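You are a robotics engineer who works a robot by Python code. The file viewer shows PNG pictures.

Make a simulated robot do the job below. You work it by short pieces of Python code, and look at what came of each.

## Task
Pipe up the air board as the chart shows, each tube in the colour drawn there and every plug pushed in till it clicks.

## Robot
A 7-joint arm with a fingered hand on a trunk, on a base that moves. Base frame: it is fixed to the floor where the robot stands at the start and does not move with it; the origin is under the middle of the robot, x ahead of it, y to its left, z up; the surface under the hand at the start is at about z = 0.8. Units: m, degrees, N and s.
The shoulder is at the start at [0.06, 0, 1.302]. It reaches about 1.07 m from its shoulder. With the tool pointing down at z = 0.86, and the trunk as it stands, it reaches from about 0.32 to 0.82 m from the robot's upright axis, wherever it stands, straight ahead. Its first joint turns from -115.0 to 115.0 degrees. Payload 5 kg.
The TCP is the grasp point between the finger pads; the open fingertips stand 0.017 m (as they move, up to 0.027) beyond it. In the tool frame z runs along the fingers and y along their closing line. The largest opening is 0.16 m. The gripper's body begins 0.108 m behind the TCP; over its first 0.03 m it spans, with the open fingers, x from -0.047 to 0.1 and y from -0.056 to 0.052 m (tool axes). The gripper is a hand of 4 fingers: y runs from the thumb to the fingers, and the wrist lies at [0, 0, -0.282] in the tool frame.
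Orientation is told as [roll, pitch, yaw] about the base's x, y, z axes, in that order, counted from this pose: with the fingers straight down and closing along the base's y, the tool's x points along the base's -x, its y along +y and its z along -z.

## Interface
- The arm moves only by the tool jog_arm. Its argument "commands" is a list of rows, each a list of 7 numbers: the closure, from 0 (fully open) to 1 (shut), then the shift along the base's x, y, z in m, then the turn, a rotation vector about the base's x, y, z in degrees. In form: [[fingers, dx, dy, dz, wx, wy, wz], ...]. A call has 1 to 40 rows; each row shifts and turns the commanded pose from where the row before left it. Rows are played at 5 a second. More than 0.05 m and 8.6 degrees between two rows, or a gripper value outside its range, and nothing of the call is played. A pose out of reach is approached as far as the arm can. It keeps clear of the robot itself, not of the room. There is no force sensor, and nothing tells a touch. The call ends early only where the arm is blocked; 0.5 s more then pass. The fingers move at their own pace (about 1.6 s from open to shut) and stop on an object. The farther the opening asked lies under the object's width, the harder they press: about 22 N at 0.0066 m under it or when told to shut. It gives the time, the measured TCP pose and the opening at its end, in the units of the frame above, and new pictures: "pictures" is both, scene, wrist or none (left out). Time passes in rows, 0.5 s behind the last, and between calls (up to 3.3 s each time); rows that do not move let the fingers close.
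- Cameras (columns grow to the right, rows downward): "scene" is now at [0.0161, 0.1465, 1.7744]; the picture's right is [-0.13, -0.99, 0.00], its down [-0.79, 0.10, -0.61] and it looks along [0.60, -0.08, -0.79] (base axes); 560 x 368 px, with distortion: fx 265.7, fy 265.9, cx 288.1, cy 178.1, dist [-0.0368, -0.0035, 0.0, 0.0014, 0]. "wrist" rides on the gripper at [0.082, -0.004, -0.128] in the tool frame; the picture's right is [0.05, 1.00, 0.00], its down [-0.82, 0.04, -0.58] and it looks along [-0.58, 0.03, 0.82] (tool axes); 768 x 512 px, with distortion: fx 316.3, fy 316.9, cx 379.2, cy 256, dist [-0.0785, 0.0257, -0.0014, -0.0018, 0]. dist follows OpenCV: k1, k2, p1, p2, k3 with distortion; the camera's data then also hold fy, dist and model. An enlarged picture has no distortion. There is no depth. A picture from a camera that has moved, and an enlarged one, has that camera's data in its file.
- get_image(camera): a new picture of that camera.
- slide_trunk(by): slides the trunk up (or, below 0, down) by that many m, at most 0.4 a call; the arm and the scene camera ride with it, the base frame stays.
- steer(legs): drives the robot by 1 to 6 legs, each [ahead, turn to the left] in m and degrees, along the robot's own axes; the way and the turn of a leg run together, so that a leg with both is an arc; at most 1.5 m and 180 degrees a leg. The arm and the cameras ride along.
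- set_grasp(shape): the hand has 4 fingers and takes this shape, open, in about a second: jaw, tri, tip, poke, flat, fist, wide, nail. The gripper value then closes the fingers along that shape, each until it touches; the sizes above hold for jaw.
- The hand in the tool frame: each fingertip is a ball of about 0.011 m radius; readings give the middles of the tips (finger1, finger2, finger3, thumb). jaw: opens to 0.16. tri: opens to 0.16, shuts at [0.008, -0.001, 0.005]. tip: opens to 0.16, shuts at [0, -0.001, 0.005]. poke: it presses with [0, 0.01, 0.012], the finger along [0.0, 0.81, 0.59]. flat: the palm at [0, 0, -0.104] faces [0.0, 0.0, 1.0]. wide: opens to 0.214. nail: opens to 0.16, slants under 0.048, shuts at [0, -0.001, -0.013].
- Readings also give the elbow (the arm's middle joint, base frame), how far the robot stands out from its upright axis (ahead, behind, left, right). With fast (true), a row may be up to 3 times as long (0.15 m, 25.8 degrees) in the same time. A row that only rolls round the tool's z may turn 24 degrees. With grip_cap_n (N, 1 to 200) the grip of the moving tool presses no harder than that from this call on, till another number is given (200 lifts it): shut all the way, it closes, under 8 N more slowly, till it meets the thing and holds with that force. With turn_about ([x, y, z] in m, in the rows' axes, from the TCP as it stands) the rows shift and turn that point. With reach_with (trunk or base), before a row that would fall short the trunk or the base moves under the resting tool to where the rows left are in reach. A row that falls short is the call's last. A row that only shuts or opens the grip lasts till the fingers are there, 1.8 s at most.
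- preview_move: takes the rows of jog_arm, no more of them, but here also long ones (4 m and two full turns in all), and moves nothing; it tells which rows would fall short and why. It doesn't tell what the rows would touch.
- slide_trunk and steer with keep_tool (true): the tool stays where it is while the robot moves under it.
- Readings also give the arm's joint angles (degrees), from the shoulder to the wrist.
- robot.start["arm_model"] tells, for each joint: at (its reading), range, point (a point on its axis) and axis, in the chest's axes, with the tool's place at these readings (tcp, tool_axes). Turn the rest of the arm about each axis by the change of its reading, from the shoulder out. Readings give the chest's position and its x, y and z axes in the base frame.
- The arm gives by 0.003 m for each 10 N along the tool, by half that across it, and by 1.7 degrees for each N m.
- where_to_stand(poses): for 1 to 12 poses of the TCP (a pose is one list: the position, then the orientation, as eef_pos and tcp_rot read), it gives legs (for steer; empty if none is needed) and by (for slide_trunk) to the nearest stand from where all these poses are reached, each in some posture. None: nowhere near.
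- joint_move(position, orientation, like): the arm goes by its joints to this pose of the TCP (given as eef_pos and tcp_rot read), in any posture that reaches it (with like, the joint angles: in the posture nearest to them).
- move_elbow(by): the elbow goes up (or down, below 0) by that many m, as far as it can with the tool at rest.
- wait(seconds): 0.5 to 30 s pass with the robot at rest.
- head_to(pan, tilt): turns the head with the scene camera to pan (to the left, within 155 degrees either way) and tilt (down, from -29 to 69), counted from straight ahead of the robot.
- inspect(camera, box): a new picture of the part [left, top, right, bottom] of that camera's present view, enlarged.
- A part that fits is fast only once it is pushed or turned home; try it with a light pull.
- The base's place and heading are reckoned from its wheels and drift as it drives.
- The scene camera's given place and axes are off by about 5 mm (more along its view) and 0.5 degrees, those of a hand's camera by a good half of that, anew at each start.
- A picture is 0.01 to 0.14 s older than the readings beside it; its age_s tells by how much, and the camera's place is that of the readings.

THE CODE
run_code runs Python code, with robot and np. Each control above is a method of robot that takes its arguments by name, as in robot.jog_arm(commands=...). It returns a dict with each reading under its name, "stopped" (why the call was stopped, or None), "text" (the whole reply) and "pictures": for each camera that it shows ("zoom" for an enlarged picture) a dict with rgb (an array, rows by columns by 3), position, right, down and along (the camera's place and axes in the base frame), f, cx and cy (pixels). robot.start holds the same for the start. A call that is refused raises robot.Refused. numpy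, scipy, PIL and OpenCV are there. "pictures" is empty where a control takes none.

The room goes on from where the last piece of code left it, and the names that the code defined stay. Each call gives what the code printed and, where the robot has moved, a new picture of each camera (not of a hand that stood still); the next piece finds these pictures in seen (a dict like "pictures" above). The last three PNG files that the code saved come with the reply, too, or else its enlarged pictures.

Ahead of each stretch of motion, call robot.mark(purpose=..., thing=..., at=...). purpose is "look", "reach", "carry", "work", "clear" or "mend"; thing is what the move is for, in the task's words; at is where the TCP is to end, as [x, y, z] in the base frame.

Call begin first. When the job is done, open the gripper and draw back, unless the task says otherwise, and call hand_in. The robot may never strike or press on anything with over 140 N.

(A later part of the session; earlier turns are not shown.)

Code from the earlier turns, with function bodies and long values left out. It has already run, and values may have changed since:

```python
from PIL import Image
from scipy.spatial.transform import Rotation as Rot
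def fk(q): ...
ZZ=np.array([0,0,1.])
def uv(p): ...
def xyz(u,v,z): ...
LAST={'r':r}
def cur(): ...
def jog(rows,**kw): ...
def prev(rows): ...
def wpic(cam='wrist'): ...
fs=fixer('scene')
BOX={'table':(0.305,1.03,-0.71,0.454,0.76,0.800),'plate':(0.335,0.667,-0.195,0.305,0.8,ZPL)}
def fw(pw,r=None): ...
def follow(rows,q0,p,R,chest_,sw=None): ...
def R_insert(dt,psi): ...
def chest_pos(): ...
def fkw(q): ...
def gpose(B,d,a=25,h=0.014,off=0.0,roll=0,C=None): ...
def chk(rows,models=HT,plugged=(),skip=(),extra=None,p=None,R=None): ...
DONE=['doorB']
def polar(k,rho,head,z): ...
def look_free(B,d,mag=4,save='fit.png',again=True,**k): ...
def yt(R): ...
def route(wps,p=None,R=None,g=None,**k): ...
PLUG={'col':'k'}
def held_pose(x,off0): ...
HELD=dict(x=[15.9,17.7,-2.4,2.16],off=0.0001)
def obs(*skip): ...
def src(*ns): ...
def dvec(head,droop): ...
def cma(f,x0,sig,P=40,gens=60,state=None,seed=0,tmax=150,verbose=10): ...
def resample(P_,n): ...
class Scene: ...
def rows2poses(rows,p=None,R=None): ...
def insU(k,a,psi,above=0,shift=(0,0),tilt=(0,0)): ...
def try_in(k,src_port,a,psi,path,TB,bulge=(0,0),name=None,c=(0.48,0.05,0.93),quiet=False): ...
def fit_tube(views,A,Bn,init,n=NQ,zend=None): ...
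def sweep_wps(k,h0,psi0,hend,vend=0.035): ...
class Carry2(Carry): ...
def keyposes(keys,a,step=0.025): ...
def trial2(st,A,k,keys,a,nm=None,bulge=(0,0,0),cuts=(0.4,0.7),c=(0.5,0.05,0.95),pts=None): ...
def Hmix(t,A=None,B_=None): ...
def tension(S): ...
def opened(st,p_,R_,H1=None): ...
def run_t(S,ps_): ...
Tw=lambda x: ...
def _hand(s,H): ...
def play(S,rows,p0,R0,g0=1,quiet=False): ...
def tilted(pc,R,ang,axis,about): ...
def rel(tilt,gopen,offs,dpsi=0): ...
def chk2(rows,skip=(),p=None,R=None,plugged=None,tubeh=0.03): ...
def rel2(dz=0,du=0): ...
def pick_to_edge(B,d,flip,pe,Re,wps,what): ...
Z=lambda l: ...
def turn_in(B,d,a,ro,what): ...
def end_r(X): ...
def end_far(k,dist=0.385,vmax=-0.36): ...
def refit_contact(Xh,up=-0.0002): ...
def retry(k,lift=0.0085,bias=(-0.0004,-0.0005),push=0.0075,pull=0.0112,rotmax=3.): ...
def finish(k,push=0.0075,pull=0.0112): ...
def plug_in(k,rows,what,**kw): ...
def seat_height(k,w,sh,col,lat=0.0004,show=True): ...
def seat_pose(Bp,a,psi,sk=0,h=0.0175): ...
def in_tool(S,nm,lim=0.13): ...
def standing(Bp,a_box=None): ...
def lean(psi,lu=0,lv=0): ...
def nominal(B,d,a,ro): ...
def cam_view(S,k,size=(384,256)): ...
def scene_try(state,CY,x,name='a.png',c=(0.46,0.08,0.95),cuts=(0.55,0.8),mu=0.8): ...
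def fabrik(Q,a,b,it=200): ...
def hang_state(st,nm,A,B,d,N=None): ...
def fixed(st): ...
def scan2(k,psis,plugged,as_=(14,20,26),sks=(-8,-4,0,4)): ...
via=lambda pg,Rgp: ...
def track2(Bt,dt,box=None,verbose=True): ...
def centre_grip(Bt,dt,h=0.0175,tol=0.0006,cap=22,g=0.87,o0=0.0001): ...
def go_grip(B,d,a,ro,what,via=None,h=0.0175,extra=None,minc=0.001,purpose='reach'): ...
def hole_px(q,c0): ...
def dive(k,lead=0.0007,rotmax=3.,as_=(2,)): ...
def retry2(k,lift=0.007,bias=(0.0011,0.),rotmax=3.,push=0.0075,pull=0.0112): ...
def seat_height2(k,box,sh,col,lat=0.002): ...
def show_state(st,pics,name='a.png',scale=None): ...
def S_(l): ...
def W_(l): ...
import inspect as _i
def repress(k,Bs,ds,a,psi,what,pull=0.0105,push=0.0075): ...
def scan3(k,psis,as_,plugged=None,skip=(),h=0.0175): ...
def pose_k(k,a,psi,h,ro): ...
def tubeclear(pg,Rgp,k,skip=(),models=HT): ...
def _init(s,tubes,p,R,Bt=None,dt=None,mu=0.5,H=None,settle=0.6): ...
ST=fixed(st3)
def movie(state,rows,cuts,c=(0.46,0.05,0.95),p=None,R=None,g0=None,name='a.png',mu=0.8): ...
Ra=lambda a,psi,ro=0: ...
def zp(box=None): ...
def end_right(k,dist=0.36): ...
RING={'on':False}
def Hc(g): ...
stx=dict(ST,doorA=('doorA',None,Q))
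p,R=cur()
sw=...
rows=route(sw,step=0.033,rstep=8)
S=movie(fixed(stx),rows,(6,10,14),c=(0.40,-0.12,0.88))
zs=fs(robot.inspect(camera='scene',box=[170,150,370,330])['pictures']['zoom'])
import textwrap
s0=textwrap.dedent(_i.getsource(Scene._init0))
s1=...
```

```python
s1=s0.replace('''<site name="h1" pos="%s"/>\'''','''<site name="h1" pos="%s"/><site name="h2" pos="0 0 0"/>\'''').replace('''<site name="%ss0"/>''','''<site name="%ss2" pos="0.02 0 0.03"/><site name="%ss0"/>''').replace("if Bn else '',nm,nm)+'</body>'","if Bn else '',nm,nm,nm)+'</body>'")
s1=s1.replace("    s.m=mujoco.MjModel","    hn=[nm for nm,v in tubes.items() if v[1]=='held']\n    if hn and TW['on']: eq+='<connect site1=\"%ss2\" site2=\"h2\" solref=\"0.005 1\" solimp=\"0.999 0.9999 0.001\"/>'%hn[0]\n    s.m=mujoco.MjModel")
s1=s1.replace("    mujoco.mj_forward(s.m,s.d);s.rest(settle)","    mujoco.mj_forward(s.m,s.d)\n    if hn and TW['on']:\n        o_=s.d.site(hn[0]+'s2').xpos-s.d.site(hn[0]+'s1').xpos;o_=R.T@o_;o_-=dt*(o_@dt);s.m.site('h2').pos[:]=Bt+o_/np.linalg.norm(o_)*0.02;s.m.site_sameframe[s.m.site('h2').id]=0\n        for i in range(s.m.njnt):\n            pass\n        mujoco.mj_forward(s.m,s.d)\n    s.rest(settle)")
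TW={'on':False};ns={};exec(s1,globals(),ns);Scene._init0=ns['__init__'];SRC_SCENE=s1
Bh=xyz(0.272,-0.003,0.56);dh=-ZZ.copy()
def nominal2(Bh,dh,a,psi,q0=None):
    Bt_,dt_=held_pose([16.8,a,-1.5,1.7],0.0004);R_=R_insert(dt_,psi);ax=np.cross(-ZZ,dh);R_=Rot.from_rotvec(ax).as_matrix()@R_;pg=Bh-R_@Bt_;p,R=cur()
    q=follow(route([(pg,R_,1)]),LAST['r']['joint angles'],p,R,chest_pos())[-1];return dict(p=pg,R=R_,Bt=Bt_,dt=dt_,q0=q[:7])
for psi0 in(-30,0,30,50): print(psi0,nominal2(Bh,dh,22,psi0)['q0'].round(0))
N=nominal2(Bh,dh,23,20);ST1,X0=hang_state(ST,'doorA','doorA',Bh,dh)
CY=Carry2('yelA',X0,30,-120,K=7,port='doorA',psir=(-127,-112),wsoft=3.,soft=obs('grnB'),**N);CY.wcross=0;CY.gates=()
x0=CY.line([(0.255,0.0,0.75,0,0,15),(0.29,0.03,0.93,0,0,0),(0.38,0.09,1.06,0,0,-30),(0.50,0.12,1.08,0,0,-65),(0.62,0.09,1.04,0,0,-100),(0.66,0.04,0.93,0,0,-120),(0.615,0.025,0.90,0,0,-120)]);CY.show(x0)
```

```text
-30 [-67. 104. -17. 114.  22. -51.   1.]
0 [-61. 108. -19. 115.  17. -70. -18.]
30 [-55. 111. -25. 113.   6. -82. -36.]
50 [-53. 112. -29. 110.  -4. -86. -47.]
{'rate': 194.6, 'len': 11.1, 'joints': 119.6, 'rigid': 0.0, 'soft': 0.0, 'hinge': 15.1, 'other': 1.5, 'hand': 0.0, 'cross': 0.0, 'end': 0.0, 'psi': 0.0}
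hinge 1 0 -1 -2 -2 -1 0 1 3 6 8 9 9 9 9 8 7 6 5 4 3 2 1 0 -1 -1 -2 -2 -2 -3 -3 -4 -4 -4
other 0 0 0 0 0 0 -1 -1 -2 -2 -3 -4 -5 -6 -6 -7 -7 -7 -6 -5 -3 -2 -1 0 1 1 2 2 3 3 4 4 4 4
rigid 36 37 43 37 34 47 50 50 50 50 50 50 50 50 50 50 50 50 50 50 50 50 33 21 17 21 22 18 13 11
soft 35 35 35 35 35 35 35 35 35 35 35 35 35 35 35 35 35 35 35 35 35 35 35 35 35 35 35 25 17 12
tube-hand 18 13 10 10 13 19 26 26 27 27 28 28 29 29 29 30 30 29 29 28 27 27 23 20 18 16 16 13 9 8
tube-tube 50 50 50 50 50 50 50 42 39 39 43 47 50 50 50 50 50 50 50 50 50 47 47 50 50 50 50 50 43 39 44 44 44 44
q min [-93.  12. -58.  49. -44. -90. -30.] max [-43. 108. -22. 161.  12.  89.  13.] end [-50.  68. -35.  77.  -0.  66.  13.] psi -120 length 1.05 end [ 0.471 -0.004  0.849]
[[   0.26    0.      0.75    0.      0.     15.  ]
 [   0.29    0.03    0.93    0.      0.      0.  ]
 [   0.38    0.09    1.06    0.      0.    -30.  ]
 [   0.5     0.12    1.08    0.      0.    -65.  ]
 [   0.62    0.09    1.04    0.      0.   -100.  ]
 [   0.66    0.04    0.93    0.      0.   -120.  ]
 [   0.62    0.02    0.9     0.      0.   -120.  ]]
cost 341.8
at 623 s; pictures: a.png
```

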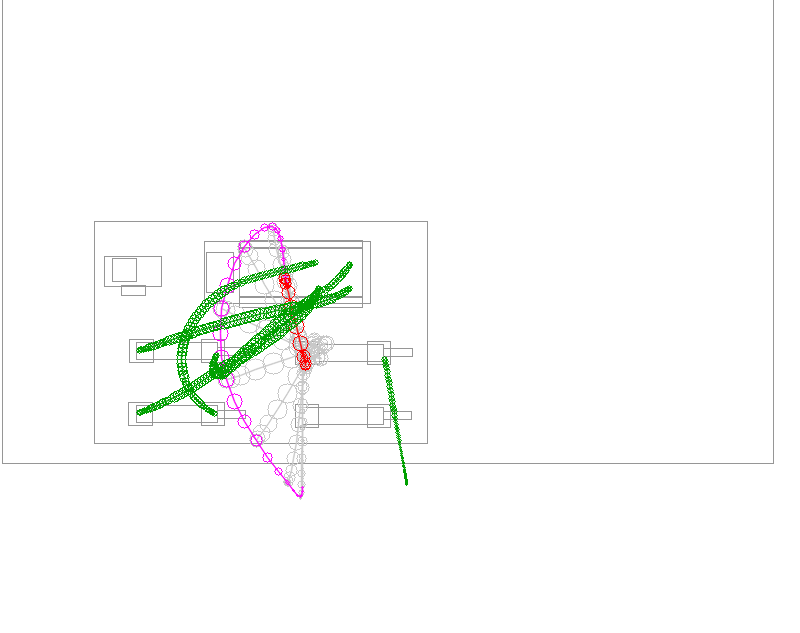

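```python
def opt(CY,x0,gens=80,sig=0.3,tmax=200,seed=0):
    Sx=cma(CY,x0,CY.sig*sig,P=28,gens=gens,tmax=tmax,verbose=40,seed=seed);x=Sx['best'][1];CY.show(x);return x
N=nominal2(Bh,dh,24,0)
CY=Carry2('yelA',X0,32,-120,K=7,port='doorA',psir=(-127,-112),wsoft=4.,soft=obs('grnB'),**N);CY.wcross=0
CY.gates=((24,np.array([0.655,0.05,0.955]),0.015),(26,np.array([0.645,0.035,0.905]),0.008),(28,np.array([0.605,0.025,0.895]),0.008))
x0=CY.line([(0.26,0.02,0.76,0,10,-25),(0.32,0.07,0.95,0,15,-55),(0.42,0.11,1.06,0,5,-70),(0.54,0.12,1.08,0,0,-85),(0.64,0.08,1.02,0,0,-108),(0.655,0.045,0.93,0,0,-120),(0.615,0.025,0.895,0,0,-120)])
x=opt(CY,x0,gens=120)
```

```text
40 29.56 45.89 s 0.57 | 80 12.55 13.69 s 0.25 | 120 11.02 11.21 s 0.13 | {'rate': 0.0, 'len': 9.9, 'joints': 0.0, 'rigid': 0.0, 'soft': 0.2, 'hinge': 0.1, 'other': 0.8, 'hand': 0.0, 'cross': 0.0, 'end': 0.0, 'psi': 0.0}
hinge 1 0 -1 -2 -2 -1 -1 0 1 2 3 4 4 4 4 4 3 3 3 2 2 2 2 1 1 1 0 -1 -1 -2 -2 -3 -3 -3 -3 -3
other 0 0 -1 -1 -1 0 0 0 1 1 1 1 -1 -2 -3 -4 -4 -4 -5 -5 -4 -4 -4 -4 -3 -2 -1 0 1 2 3 3 4 4 4 4
rigid 40 42 42 37 28 17 17 42 35 50 50 50 50 50 50 50 50 50 50 50 50 50 50 50 50 43 28 17 18 16 13 11
soft 35 35 35 35 35 35 35 35 35 35 5 18 16 5 9 9 29 35 35 35 35 35 35 35 35 35 35 35 35 35 20 11
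tube-hand 19 13 7 6 10 15 19 24 25 26 26 26 27 27 28 28 28 28 28 28 28 28 28 28 27 24 20 17 15 14 11 9
tube-tube 50 50 50 50 50 50 50 47 40 36 37 42 50 47 50 50 50 50 50 50 48 44 42 42 42 43 45 48 50 50 47 39 44 44 44 44
q min [-97.  34. -51.  49.  -5. -70. -18.] max [-49. 105. -18. 143.  18.  91.   6.] end [-56.  72. -44.  78.   9.  67.   4.] psi -116 length 1.01 end [ 0.471 -0.004  0.849]
[[   0.21    0.04    0.72   -3.88   17.07  -14.64]
 [   0.24    0.07    0.88  -10.     15.03  -40.18]
 [   0.37    0.12    0.99    2.63   -1.52  -58.24]
 [   0.53    0.14    1.      3.75   -1.19  -73.99]
 [   0.65    0.1     0.99   -2.99   -9.11  -92.31]
 [   0.67    0.06    0.96  -10.33   -5.18 -109.01]
 [   0.63    0.03    0.91   -3.79    2.94 -117.  ]]
cost 11.0
at 623 s; pictures: a.png
```

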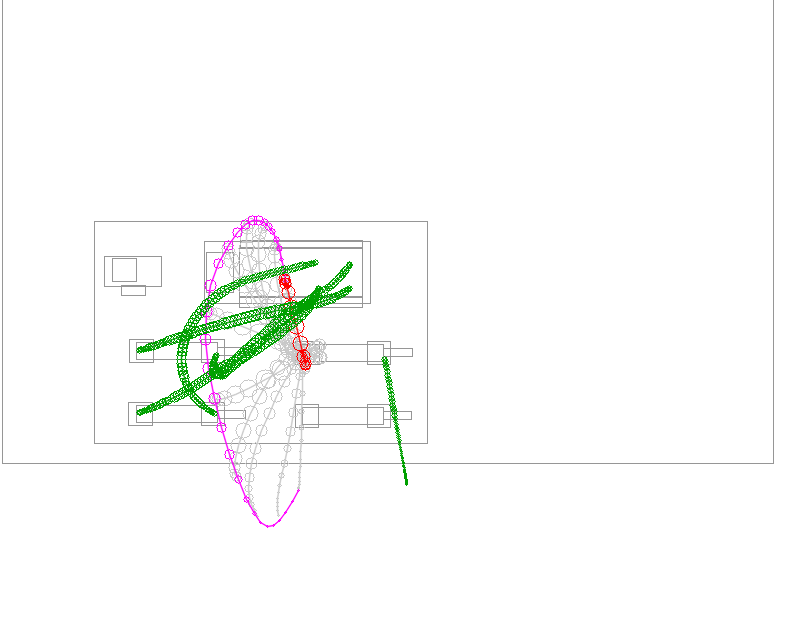

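```python
class Carry3(Carry2):
    """Carry2 with a roof: the hand's lowest parts keep a margin above the listed tubes"""
    roof=None;margin=0.03;rad=0.035;until=None
    def __call__(s,x,detail=False):
        c=Carry2.__call__(s,x,detail)
        if s.roof is None: return c
        p_,R_,B_=s.poses(x);S_=s.S[s.S[:,2]>-0.05];Cw=p_[:,:,None]+np.einsum('pnij,kj->pnki',R_,S_[:,:3]);g=s.roof
        i=np.clip(((Cw[...,0]-g['u0'])/g['d']).round().astype(int),0,g['H'].shape[0]-1);j=np.clip(((Cw[...,1]-g['v0'])/g['d']).round().astype(int),0,g['H'].shape[1]-1)
        e=np.maximum(g['H'][i,j]-(Cw[...,2]-S_[:,3]),0).max(2)[:,:s.until]
        if detail: print('roof',(e[0]*1e3).round(0).astype(int).tolist())
        return c+(e**2).sum(1)*2e4
def roof(pts,margin=0.025,slope=1.3,d=0.004):
    uu,vv=np.meshgrid(np.arange(0.1,0.85,d),np.arange(-0.5,0.5,d),indexing='ij');H=np.zeros_like(uu)
    for q in pts: H=np.maximum(H,q[2]+margin-slope*np.maximum(np.hypot(uu-q[0],vv-q[1])-0.02,0)-1e3*(np.hypot(uu-q[0],vv-q[1])>0.045))
    return dict(H=H,u0=0.1,v0=-0.5,d=d)
RF=roof(obs())
CY=Carry3('yelA',X0,35,-120,K=8,port='doorA',psir=(-127,-112),wsoft=2.,soft=obs('grnB'),**N);CY.wcross=0;CY.roof=RF;CY.until=26
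CY.gates=((27,np.array([0.66,0.05,0.95]),0.012),(29,np.array([0.645,0.035,0.905]),0.008),(31,np.array([0.605,0.025,0.895]),0.008))
x0=CY.line([(0.23,0.03,0.72,-4,17,-15),(0.25,0.07,0.88,-10,15,-40),(0.33,0.11,1.02,0,5,-58),(0.47,0.13,1.08,3,-1,-72),(0.60,0.12,1.06,0,-5,-88),(0.665,0.07,0.99,-5,-5,-105),(0.655,0.04,0.92,-4,0,-116),(0.61,0.025,0.895,0,0,-117)])
x=opt(CY,x0,gens=160,sig=0.25)
```

```text
40 14.74 16.86 s 0.38 | 80 11.36 11.91 s 0.23 | 120 10.80 10.99 s 0.12 | 160 10.58 10.67 s 0.08 | {'rate': 0.0, 'len': 9.8, 'joints': 0.0, 'rigid': 0.0, 'soft': 0.0, 'hinge': 0.0, 'other': 0.8, 'hand': 0.0, 'cross': 0.0, 'end': 0.0, 'psi': 0.0}
hinge 1 0 -1 -1 -1 -1 0 1 1 2 3 3 4 4 4 4 4 4 3 3 3 3 3 3 2 2 2 1 1 0 0 -1 -2 -3 -3 -4 -4 -4 -4
other 0 0 -1 -1 -1 -1 0 1 1 2 2 2 1 0 -1 -2 -2 -3 -4 -4 -4 -4 -4 -4 -4 -3 -3 -3 -2 -1 0 1 2 2 3 3 4 4 4
rigid 41 42 41 33 25 17 17 50 50 50 50 50 50 50 50 50 50 50 50 50 50 50 50 50 50 50 50 50 41 27 17 18 16 13 11
soft 35 35 35 35 35 35 35 35 35 35 35 23 26 35 27 23 27 29 32 35 35 35 35 35 35 35 35 35 35 35 35 35 35 23 13
tube-hand 19 14 8 8 11 17 22 25 26 25 25 26 26 26 27 27 27 28 28 28 28 28 28 28 28 28 27 27 27 23 20 17 15 11 9
tube-tube 50 50 50 50 50 50 50 49 42 38 37 38 43 50 50 50 50 50 50 50 50 50 50 50 48 45 44 44 44 45 48 50 50 47 39 43 44 44 44
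q min [-93.  20. -53.  46.  -2. -70. -33.] max [-49. 105. -17. 143.  19.  96.   4.] end [-56.  74. -47.  76.  12.  71.   4.] psi -121 length 1.03 end [ 0.471 -0.004  0.849]
[[   0.22    0.03    0.71   -3.81   15.62  -17.36]
 [   0.22    0.07    0.87  -11.94   16.59  -37.49]
 [   0.3     0.11    0.99    5.81    9.42  -56.06]
 [   0.44    0.15    1.03   23.6    -0.89  -65.54]
 [   0.58    0.12    1.02    7.9   -10.22  -79.68]
 [   0.65    0.08    0.99   -3.71   -7.86 -103.21]
 [   0.66    0.06    0.95   -6.9    -3.29 -114.86]
 [   0.63    0.03    0.91   -5.06    3.76 -118.91]]
roof [0, 0, 0, 0, 0, 0, 0, 0, 0, 0, 0, 0, 0, 0, 0, 0, 0, 0, 0, 0, 0, 0, 0, 0, 0, 0]
cost 10.6
at 623 s; pictures: a.png
```

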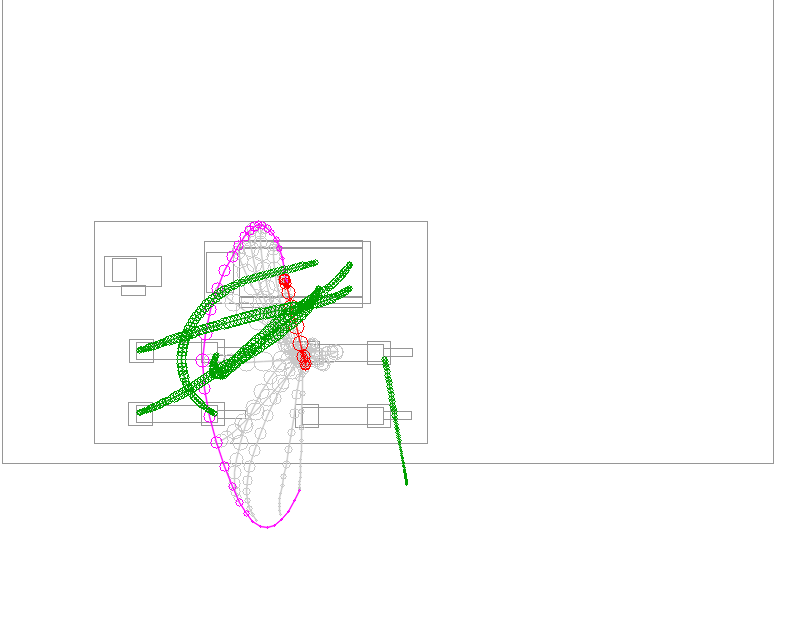

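```python
TW['on']=False;Sa=scene_try(ST1,CY,x,name='a.png',c=(0.52,0.04,0.98),cuts=(0.55,0.8))
TW['on']=True;Sb=scene_try(ST1,CY,x,name='b.png',c=(0.52,0.04,0.98),cuts=(0.55,0.8));TW['on']=False
p,R=cur();rows=CY.rows(x);pre=route([(CY.p,CY.R,0.6)]);print(robot.preview_move(commands=pre+rows[:40-len(pre)])['text'])
```

```text
hinge 176 176 176 176 176 176 176 176 176 176 176 176 176 176 176 176 176 176 176 176 176 176 176 176 176 176 176 176 176 176 176 176 176 176 176 176 176 176 176 176 176
 other -73 -73 -73 -73 -73 -73 -73 -73 -73 -73 -73 -73 -73 -73 -73 -73 -73 -73 -73 -73 -73 -73 -73 -73 -73 -73 -73 -73 -73 -73 -73 -73 -73 -73 -73 -73 -73 -73 -73 -73 -73
 tension dN 7879 7879 7879 7879 7879 7879 7879 7879 7879 7879 7879 7879 7879 7879 7879 7879 7879 7879 7879 7879 7879 7879 7879 7879 7879 7879 7879 7879 7879 7879 7879 7879 7879 7879 7879 7879 7879 7879 7879 7879 7879
 hinge 1 0 -1 -2 -2 -1 0 0 1 2 3 3 4 4 4 4 4 5 5 5 5 5 5 5 4 4 3 3 2 1 0 -1 -3 -4 -4 -4 -4 -5 -4 -4 -4
 other 0 0 0 -1 -1 0 0 1 2 2 2 2 1 1 0 0 0 0 0 0 0 0 0 0 0 0 0 0 0 0 0 0 0 0 0 -1 -1 -1 -1 -1 -1
 tension dN 1 1 1 1 1 2 2 2 2 2 2 2 2 2 2 2 2 3 3 3 3 3 3 3 3 3 3 3 3 3 3 3 3 3 3 3 3 4 3 3 3
every row is in reach
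fingertips at the last pose, as now bent (base frame): [[0.672, 0.223, 0.898], [0.579, 0.214, 0.91], [0.66, 0.171, 0.926], [0.565, 0.218, 0.912]]
at 624 s; pictures: scene, wrist, a.png, b.png
```

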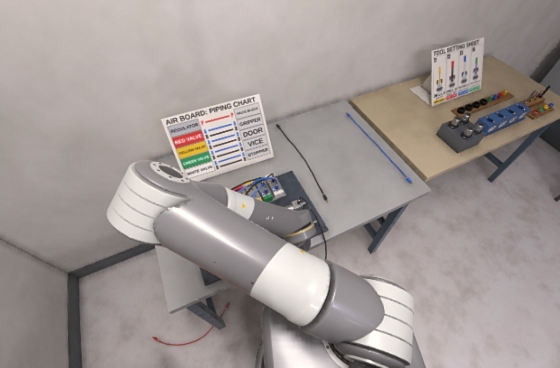

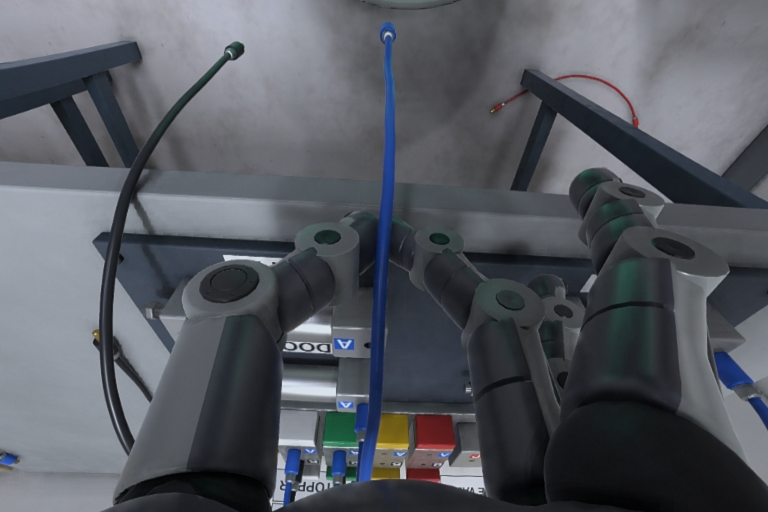

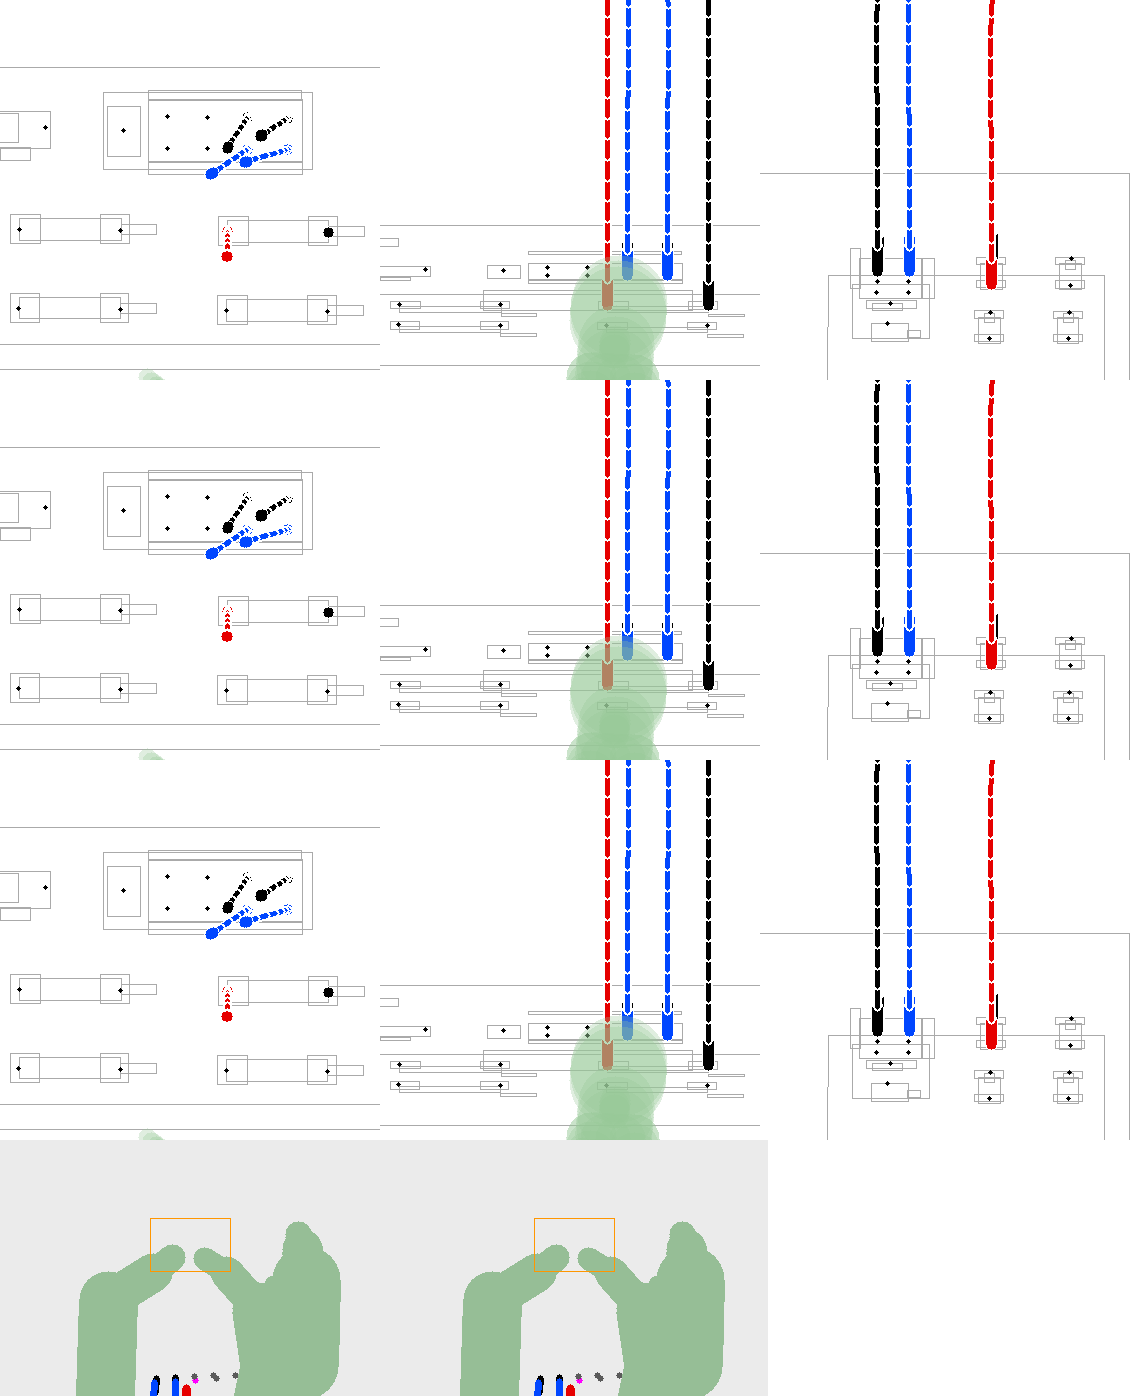

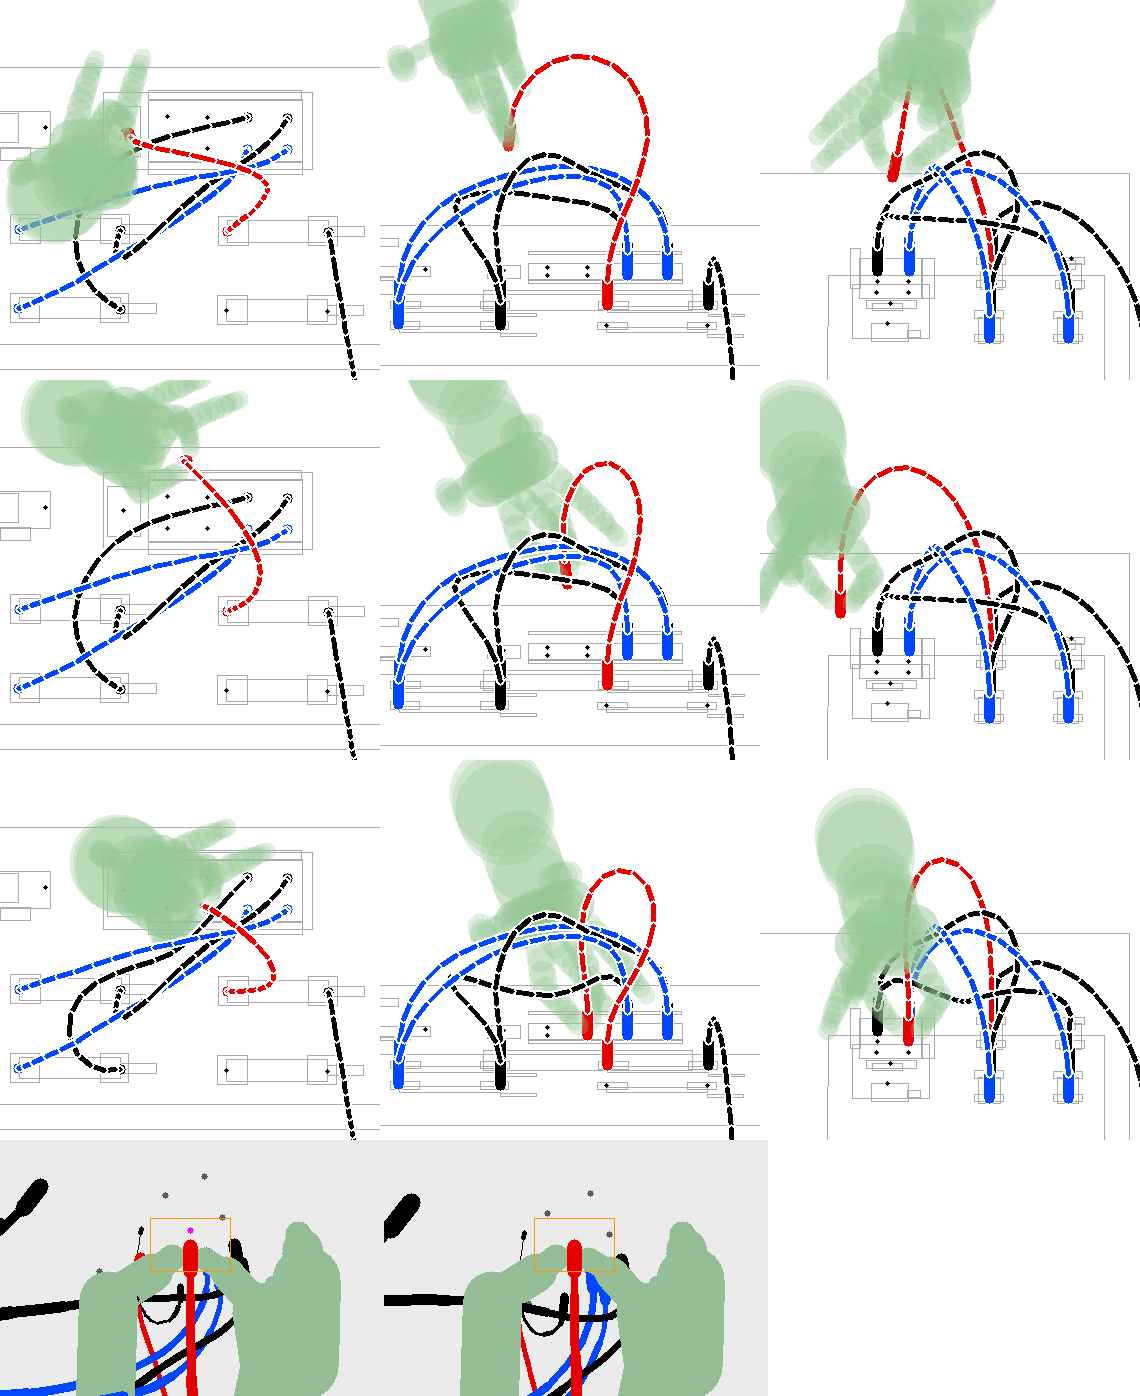

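```python
p,R=cur();pl_=xyz(0.243,-0.002,0.612)
rows=[[0.6,0,0,0,0,0,0]]+route([(xyz(0.25,-0.002,0.80),lean(0,10,0),0.6),(xyz(0.235,-0.002,0.70),lean(0,17,0),0.6),(pl_,lean(0,22,0),0.6)],g=0.6,step=0.035)
t=prev(rows);c=chk(rows,extra=obs(),plugged=DONE);print(follow(rows,LAST['r']['joint angles'],p,R,chest_pos()).round(0)[::3])
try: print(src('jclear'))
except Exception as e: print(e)
```

```text
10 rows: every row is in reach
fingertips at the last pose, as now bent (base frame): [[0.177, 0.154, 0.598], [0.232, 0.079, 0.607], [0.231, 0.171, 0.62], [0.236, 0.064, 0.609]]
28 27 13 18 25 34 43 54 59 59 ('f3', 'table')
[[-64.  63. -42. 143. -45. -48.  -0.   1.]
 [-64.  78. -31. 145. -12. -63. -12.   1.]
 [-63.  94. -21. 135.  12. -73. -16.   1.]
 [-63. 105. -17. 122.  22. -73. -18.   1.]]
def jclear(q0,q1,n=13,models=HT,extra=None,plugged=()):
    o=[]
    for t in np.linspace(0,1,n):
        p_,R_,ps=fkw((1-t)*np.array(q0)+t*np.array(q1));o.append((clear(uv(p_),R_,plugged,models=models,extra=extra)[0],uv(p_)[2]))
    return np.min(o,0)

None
at 624 s; pictures: scene, wrist
```

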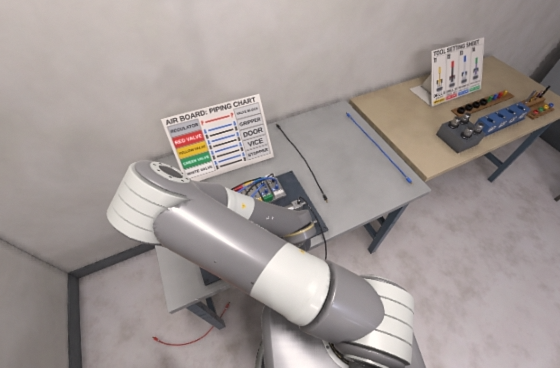

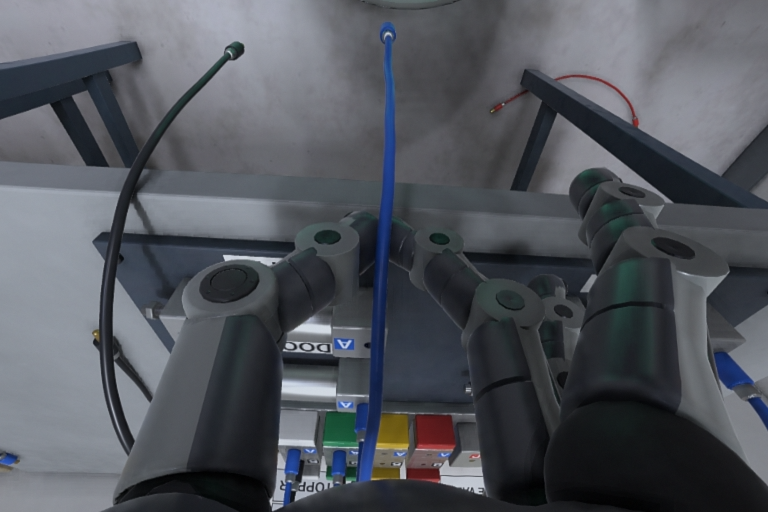

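```python
def armclear(Qs,rad=0.065):
    o=[];T=obs()
    for q in Qs:
        p_,R_,ps=fkw(np.array(q[:7]));P=np.array([uv(a) for a in ps]);C=np.vstack([P[1]+np.outer(np.linspace(0.3,1,6),P[3]-P[1]),P[3]+np.outer(np.linspace(0,1,10),P[5]-P[3])]);m=9
        for b in BOX.values():
            lo=np.array(b[0::2],float);hi=np.array(b[1::2],float);m=min(m,np.linalg.norm(np.maximum(np.maximum(lo-C,C-hi),0),axis=1).min())
        m=min(m,np.linalg.norm(C[:,None]-T[None],axis=2).min());o.append(m-rad)
    print(' arm',' '.join('%d'%(x*1e3) for x in o),'| elbow',P[3].round(2),'wrist',P[5].round(2));return min(o)
Q=follow(rows,LAST['r']['joint angles'],p,R,chest_pos());armclear(Q)
armclear(follow(CY.rows(x),CY.q0,CY.p,CY.R,chest_pos()))
```

```text
arm 174 184 198 199 191 177 157 139 124 117 | elbow [0.25 0.25 1.15] wrist [ 0.14 -0.    0.87]
 arm 94 109 134 163 168 180 188 203 220 238 252 256 257 254 248 241 235 230 225 223 226 232 232 230 223 214 202 188 174 163 158 153 144 132 125 | elbow [0.3  0.22 1.37] wrist [0.62 0.13 1.16]
at 624 s; pictures: none, as the robot has not moved
```

```python
robot.mark(purpose='reach',thing='hanging blue plug of the door tube, for yellow A',at=list(map(float,CY.p)))
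r=jog(rows,grip_cap_n=12);PLUG['col']='b'
res=look_free(xyz(0.268,-0.002,0.56),dvec(0,86),mag=3,cone=25,depths=(-0.03,-0.015,0,0.015,0.03))
```

```text
t 627.8 stop None uvz [ 0.2416 -0.0026  0.6122] rot [-0.1, -22.2, 17.7] open 0.0644 q [-50.7, 102.4, -12.9, 122.3, 21.5, -73.9, -32.1] chest [-0.076, 0.0005, 1.292]
score 97 B [0.2633 0.0084 0.563 ] yaw 22.5 droop 86.5
at 628 s; pictures: scene, wrist, fit.png
```

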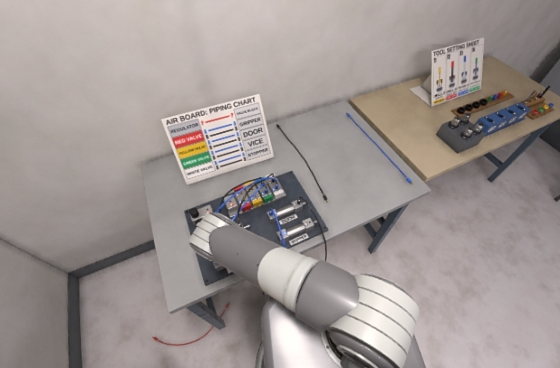

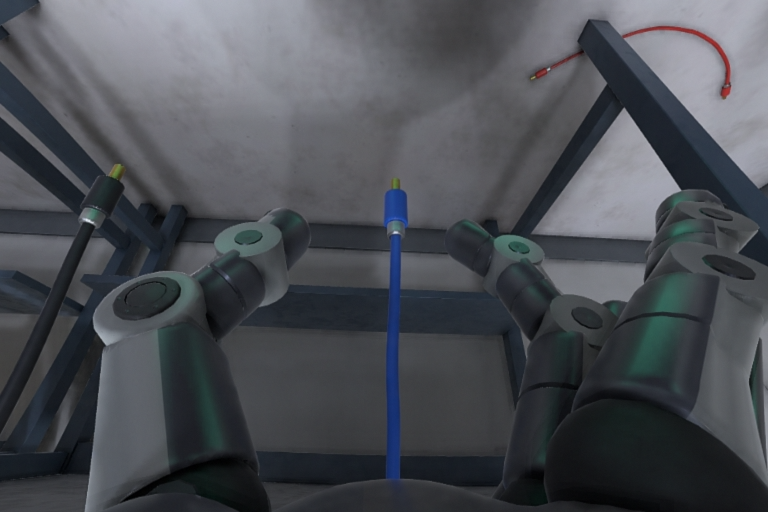

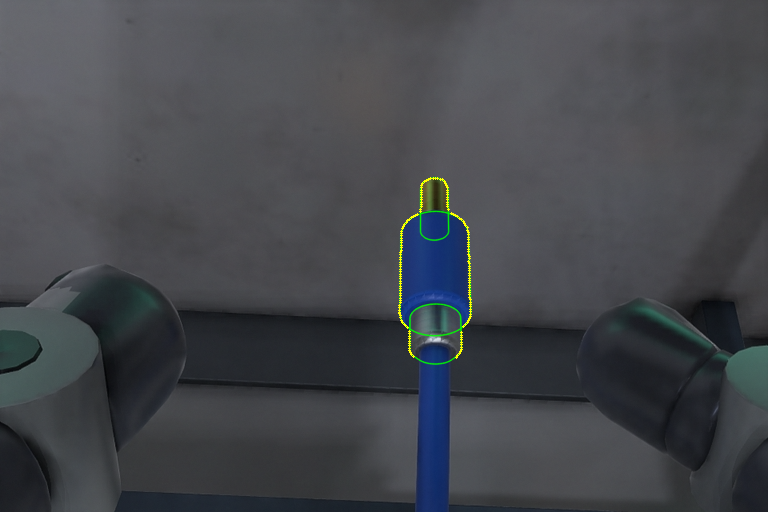

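```python
B,d=res[0],res[1];res=look_free(B,d,mag=5,cone=8,depths=(-0.006,0,0.006));B,d=res[0],res[1]
hd=np.degrees(np.arctan2(-d[1],-d[0]))-18;print('heading',hd)
pg,Rgp=gpose(B,d,24,h=0.0175,roll=hd);print(yt(Rgp)[1]-18,yt(gpose(B,d,24,h=0.0175,roll=-hd)[1])[1]-18)
ro=hd if abs(yt(Rgp)[1]-18)<abs(yt(gpose(B,d,24,h=0.0175,roll=-hd)[1])[1]-18) else -hd
g=go_grip(B,d,24,ro,'hanging blue plug of the door tube, for yellow A');print(g,HELD.get('x'),HELD.get('off'))
```

```text
score 116 B [0.2628 0.0084 0.5635] yaw 21.7 droop 87.0
heading 3.7299741564982014
7.419018143225081 0.040930169771314695
3 rows: every row is in reach
fingertips at the last pose, as now bent (base frame): [[0.174, 0.197, 0.589], [0.234, 0.13, 0.58], [0.228, 0.215, 0.61], [0.261, 0.047, 0.582]]
55 39 39 ('palm', 'table')
t 628.8 stop None uvz [0.2607 0.0104 0.5858] rot [-0.2, -21.0, 18.4] open 0.0305 q [-48.3, 102.7, -11.9, 116.7, 18.7, -67.0, -37.4] chest [-0.0762, 0.0008, 1.2921]
t 629.4 sc 95 a 23.7 skew 0.0 h 18.10 off 0.02 y -0.17 open 0.0214
t 630.8 stop None uvz [0.2606 0.0104 0.5858] rot [-0.2, -21.0, 18.3] open 0.01 q [-48.3, 102.7, -11.9, 116.7, 18.7, -67.0, -37.4] chest [-0.0762, 0.0006, 1.2921]
t 630.8 sc 78 n [36, 47, 16] h 17.94 a 24.4 skew -2.1 y 1.01
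(array([0.247 , 0.0904, 0.564 ]), array([-0.0433, -0.0571, -0.9974])) [17.935  24.3829 -2.1487  1.0141] 0.00031880436245959105
at 631 s; pictures: scene, wrist, fit.png
```

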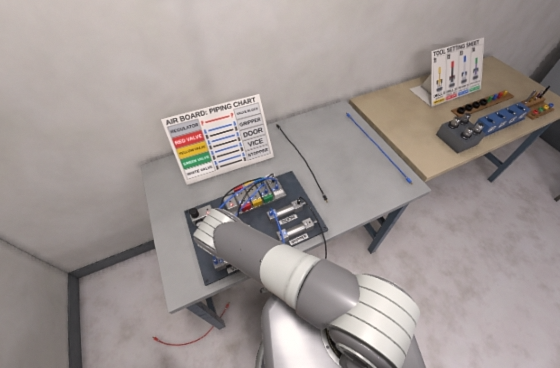

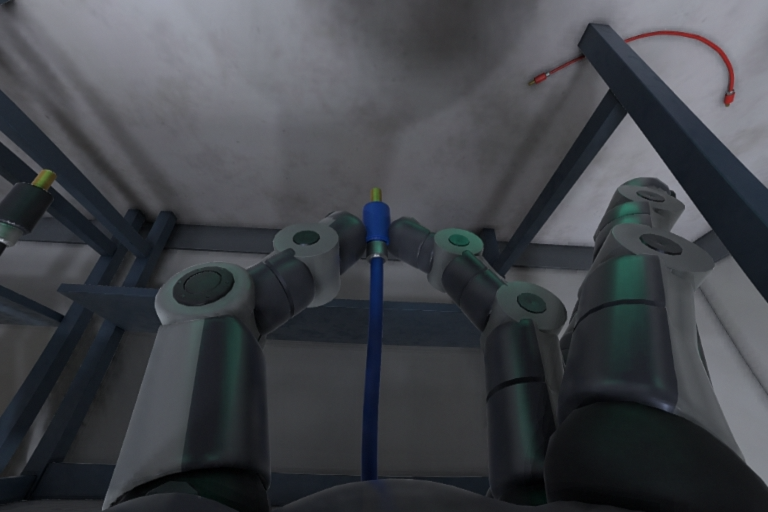

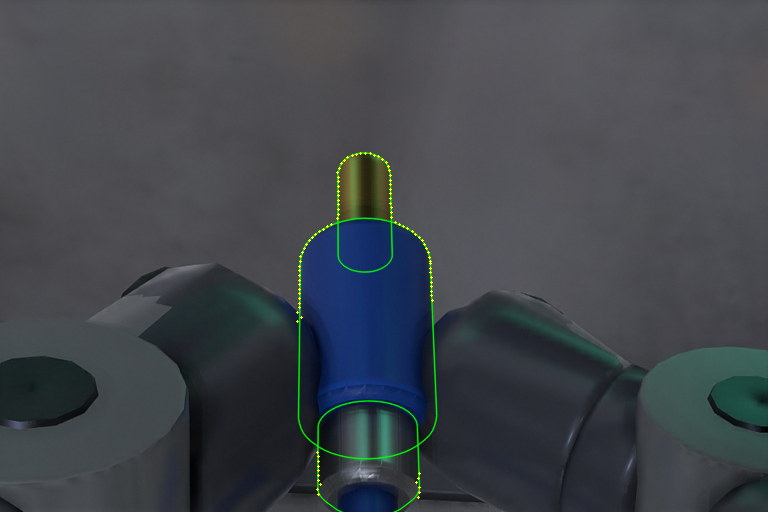

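```python
B,d=HELD['B'],HELD['d'];ST1,X0=hang_state(ST,'doorA','doorA',B,d);gates=CY.gates
CY=Carry3('yelA',X0,35,-120,K=8,port='doorA',psir=(-126,-114),wsoft=2.,soft=obs('grnB'));CY.wcross=0;CY.roof=roof(obs(),margin=0.033);CY.until=26;CY.gates=gates
x=opt(CY,x,gens=80,sig=0.12);rows=CY.rows(x);prev(rows);chk2(rows);armclear(follow(rows,CY.q0,CY.p,CY.R,chest_pos()))
TW['on']=True;Sb=scene_try(ST1,CY,x,name='b.png',c=(0.52,0.04,0.98),cuts=(0.4,0.8));TW['on']=False
try: Sa=scene_try(ST1,CY,x,name='c.png',c=(0.52,0.04,0.98),cuts=(0.4,0.8))
except Exception as e: print(e)
```

```text
40 10.72 10.85 s 0.24 | 80 10.52 10.57 s 0.13 | {'rate': 0.0, 'len': 9.7, 'joints': 0.0, 'rigid': 0.0, 'soft': 0.0, 'hinge': 0.1, 'other': 0.8, 'hand': 0.0, 'cross': 0.0, 'end': 0.0, 'psi': 0.0}
hinge 1 0 -1 -1 -1 -1 -1 0 1 2 3 4 4 4 4 4 4 4 3 3 3 3 2 2 2 2 2 1 1 0 -1 -1 -2 -3 -3 -4 -4 -4 -4
other 0 0 0 0 0 0 0 1 1 2 2 2 1 0 -1 -2 -2 -3 -4 -4 -4 -4 -4 -4 -4 -3 -3 -2 -2 -1 0 1 2 2 3 3 4 4 4
rigid 40 43 44 37 28 18 17 50 49 50 50 50 50 50 50 50 50 50 50 50 50 50 50 50 50 50 50 50 41 27 17 18 16 13 11
soft 35 35 35 35 35 35 35 35 35 35 35 27 33 35 35 30 32 32 34 35 35 35 35 35 35 35 35 35 35 35 35 35 35 23 14
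tube-hand 20 14 9 9 13 16 20 24 25 25 25 25 26 26 27 27 27 27 28 28 28 28 28 28 27 27 27 27 26 22 20 17 16 12 9
tube-tube 50 50 50 50 50 50 50 48 41 37 37 38 43 50 50 50 50 50 50 50 50 50 50 50 49 47 46 45 45 46 49 50 50 47 39 43 44 44 44
q min [-101.   23.  -64.   53.   11.  -65.  -53.] max [-48.  99.  -9. 143.  36.  92.  -3.] end [-61.  81. -59.  76.  23.  78.  -4.] psi -121 length 1.02 end [ 0.471 -0.004  0.849]
[[   0.22    0.04    0.71   -4.66   15.73  -14.51]
 [   0.22    0.07    0.87  -11.62   18.47  -38.02]
 [   0.29    0.11    0.99    6.95   10.48  -54.72]
 [   0.44    0.15    1.04   25.55    0.47  -63.83]
 [   0.58    0.12    1.02    8.19  -11.82  -80.8 ]
 [   0.64    0.08    0.99   -4.41   -7.16 -102.09]
 [   0.66    0.06    0.95   -5.88   -3.87 -112.6 ]
 [   0.63    0.03    0.91   -4.85    2.07 -115.39]]
roof [0, 0, 0, 0, 0, 0, 0, 0, 0, 0, 0, 0, 0, 0, 0, 0, 0, 0, 0, 0, 0, 0, 0, 0, 0, 0]
cost 10.5
35 rows: every row is in reach
fingertips at the last pose, as now bent (base frame): [[0.65, 0.199, 0.899], [0.549, 0.192, 0.901], [0.639, 0.146, 0.926], [0.52, 0.2, 0.902]]
 rigid 40 43 38 33 26 18 17 50 50 62 91 120 141 151 160 165 161 159 161 157 140 128 117 109 101 92 82 70 57 45 36 29 29 31 24 ('f3', 'table')
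 arm 94 111 137 165 171 180 185 198 217 238 254 261 263 260 254 248 241 234 227 223 224 229 229 224 216 208 199 187 175 164 156 149 141 132 126 | elbow [0.29 0.25 1.33] wrist [0.62 0.13 1.16]
 hinge 1 0 -1 -2 -2 -1 -1 0 1 2 3 4 4 4 4 4 5 5 5 5 5 5 5 5 4 4 3 2 2 1 0 -2 -3 -4 -4 -4 -4 -5 -5 -4 -4
 other -1 0 0 0 0 0 1 1 2 2 2 2 1 0 0 0 0 0 -1 -1 -1 -1 -1 -1 -1 0 0 0 0 0 0 0 0 0 0 -1 -1 -1 -1 -1 -1
 tension dN 2 2 2 2 2 2 2 2 2 2 2 2 2 2 2 3 3 3 3 3 3 4 4 4 4 4 4 4 4 4 3 3 3 3 3 3 3 3 3 3 3
 hinge 1 0 -1 -2 -2 -1 -1 0 1 2 3 4 4 4 4 4 4 4 4 3 3 2 2 2 2 2 2 1 1 0 0 -1 -2 -3 -3 -3 -3 -3 -3 -3 -3
 other -1 0 0 0 0 0 0 1 2 2 2 2 1 0 -1 -1 -2 -3 -3 -4 -4 -4 -4 -4 -4 -3 -3 -2 -2 -1 0 1 2 2 3 3 3 3 3 4 4
 tension dN 1 1 1 1 1 1 1 1 1 1 1 1 1 1 1 1 1 1 1 1 1 1 2 2 2 2 2 2 2 2 2 2 2 2 2 2 2 2 2 2 2
at 631 s; pictures: scene, wrist, a.png, b.png, c.png
```

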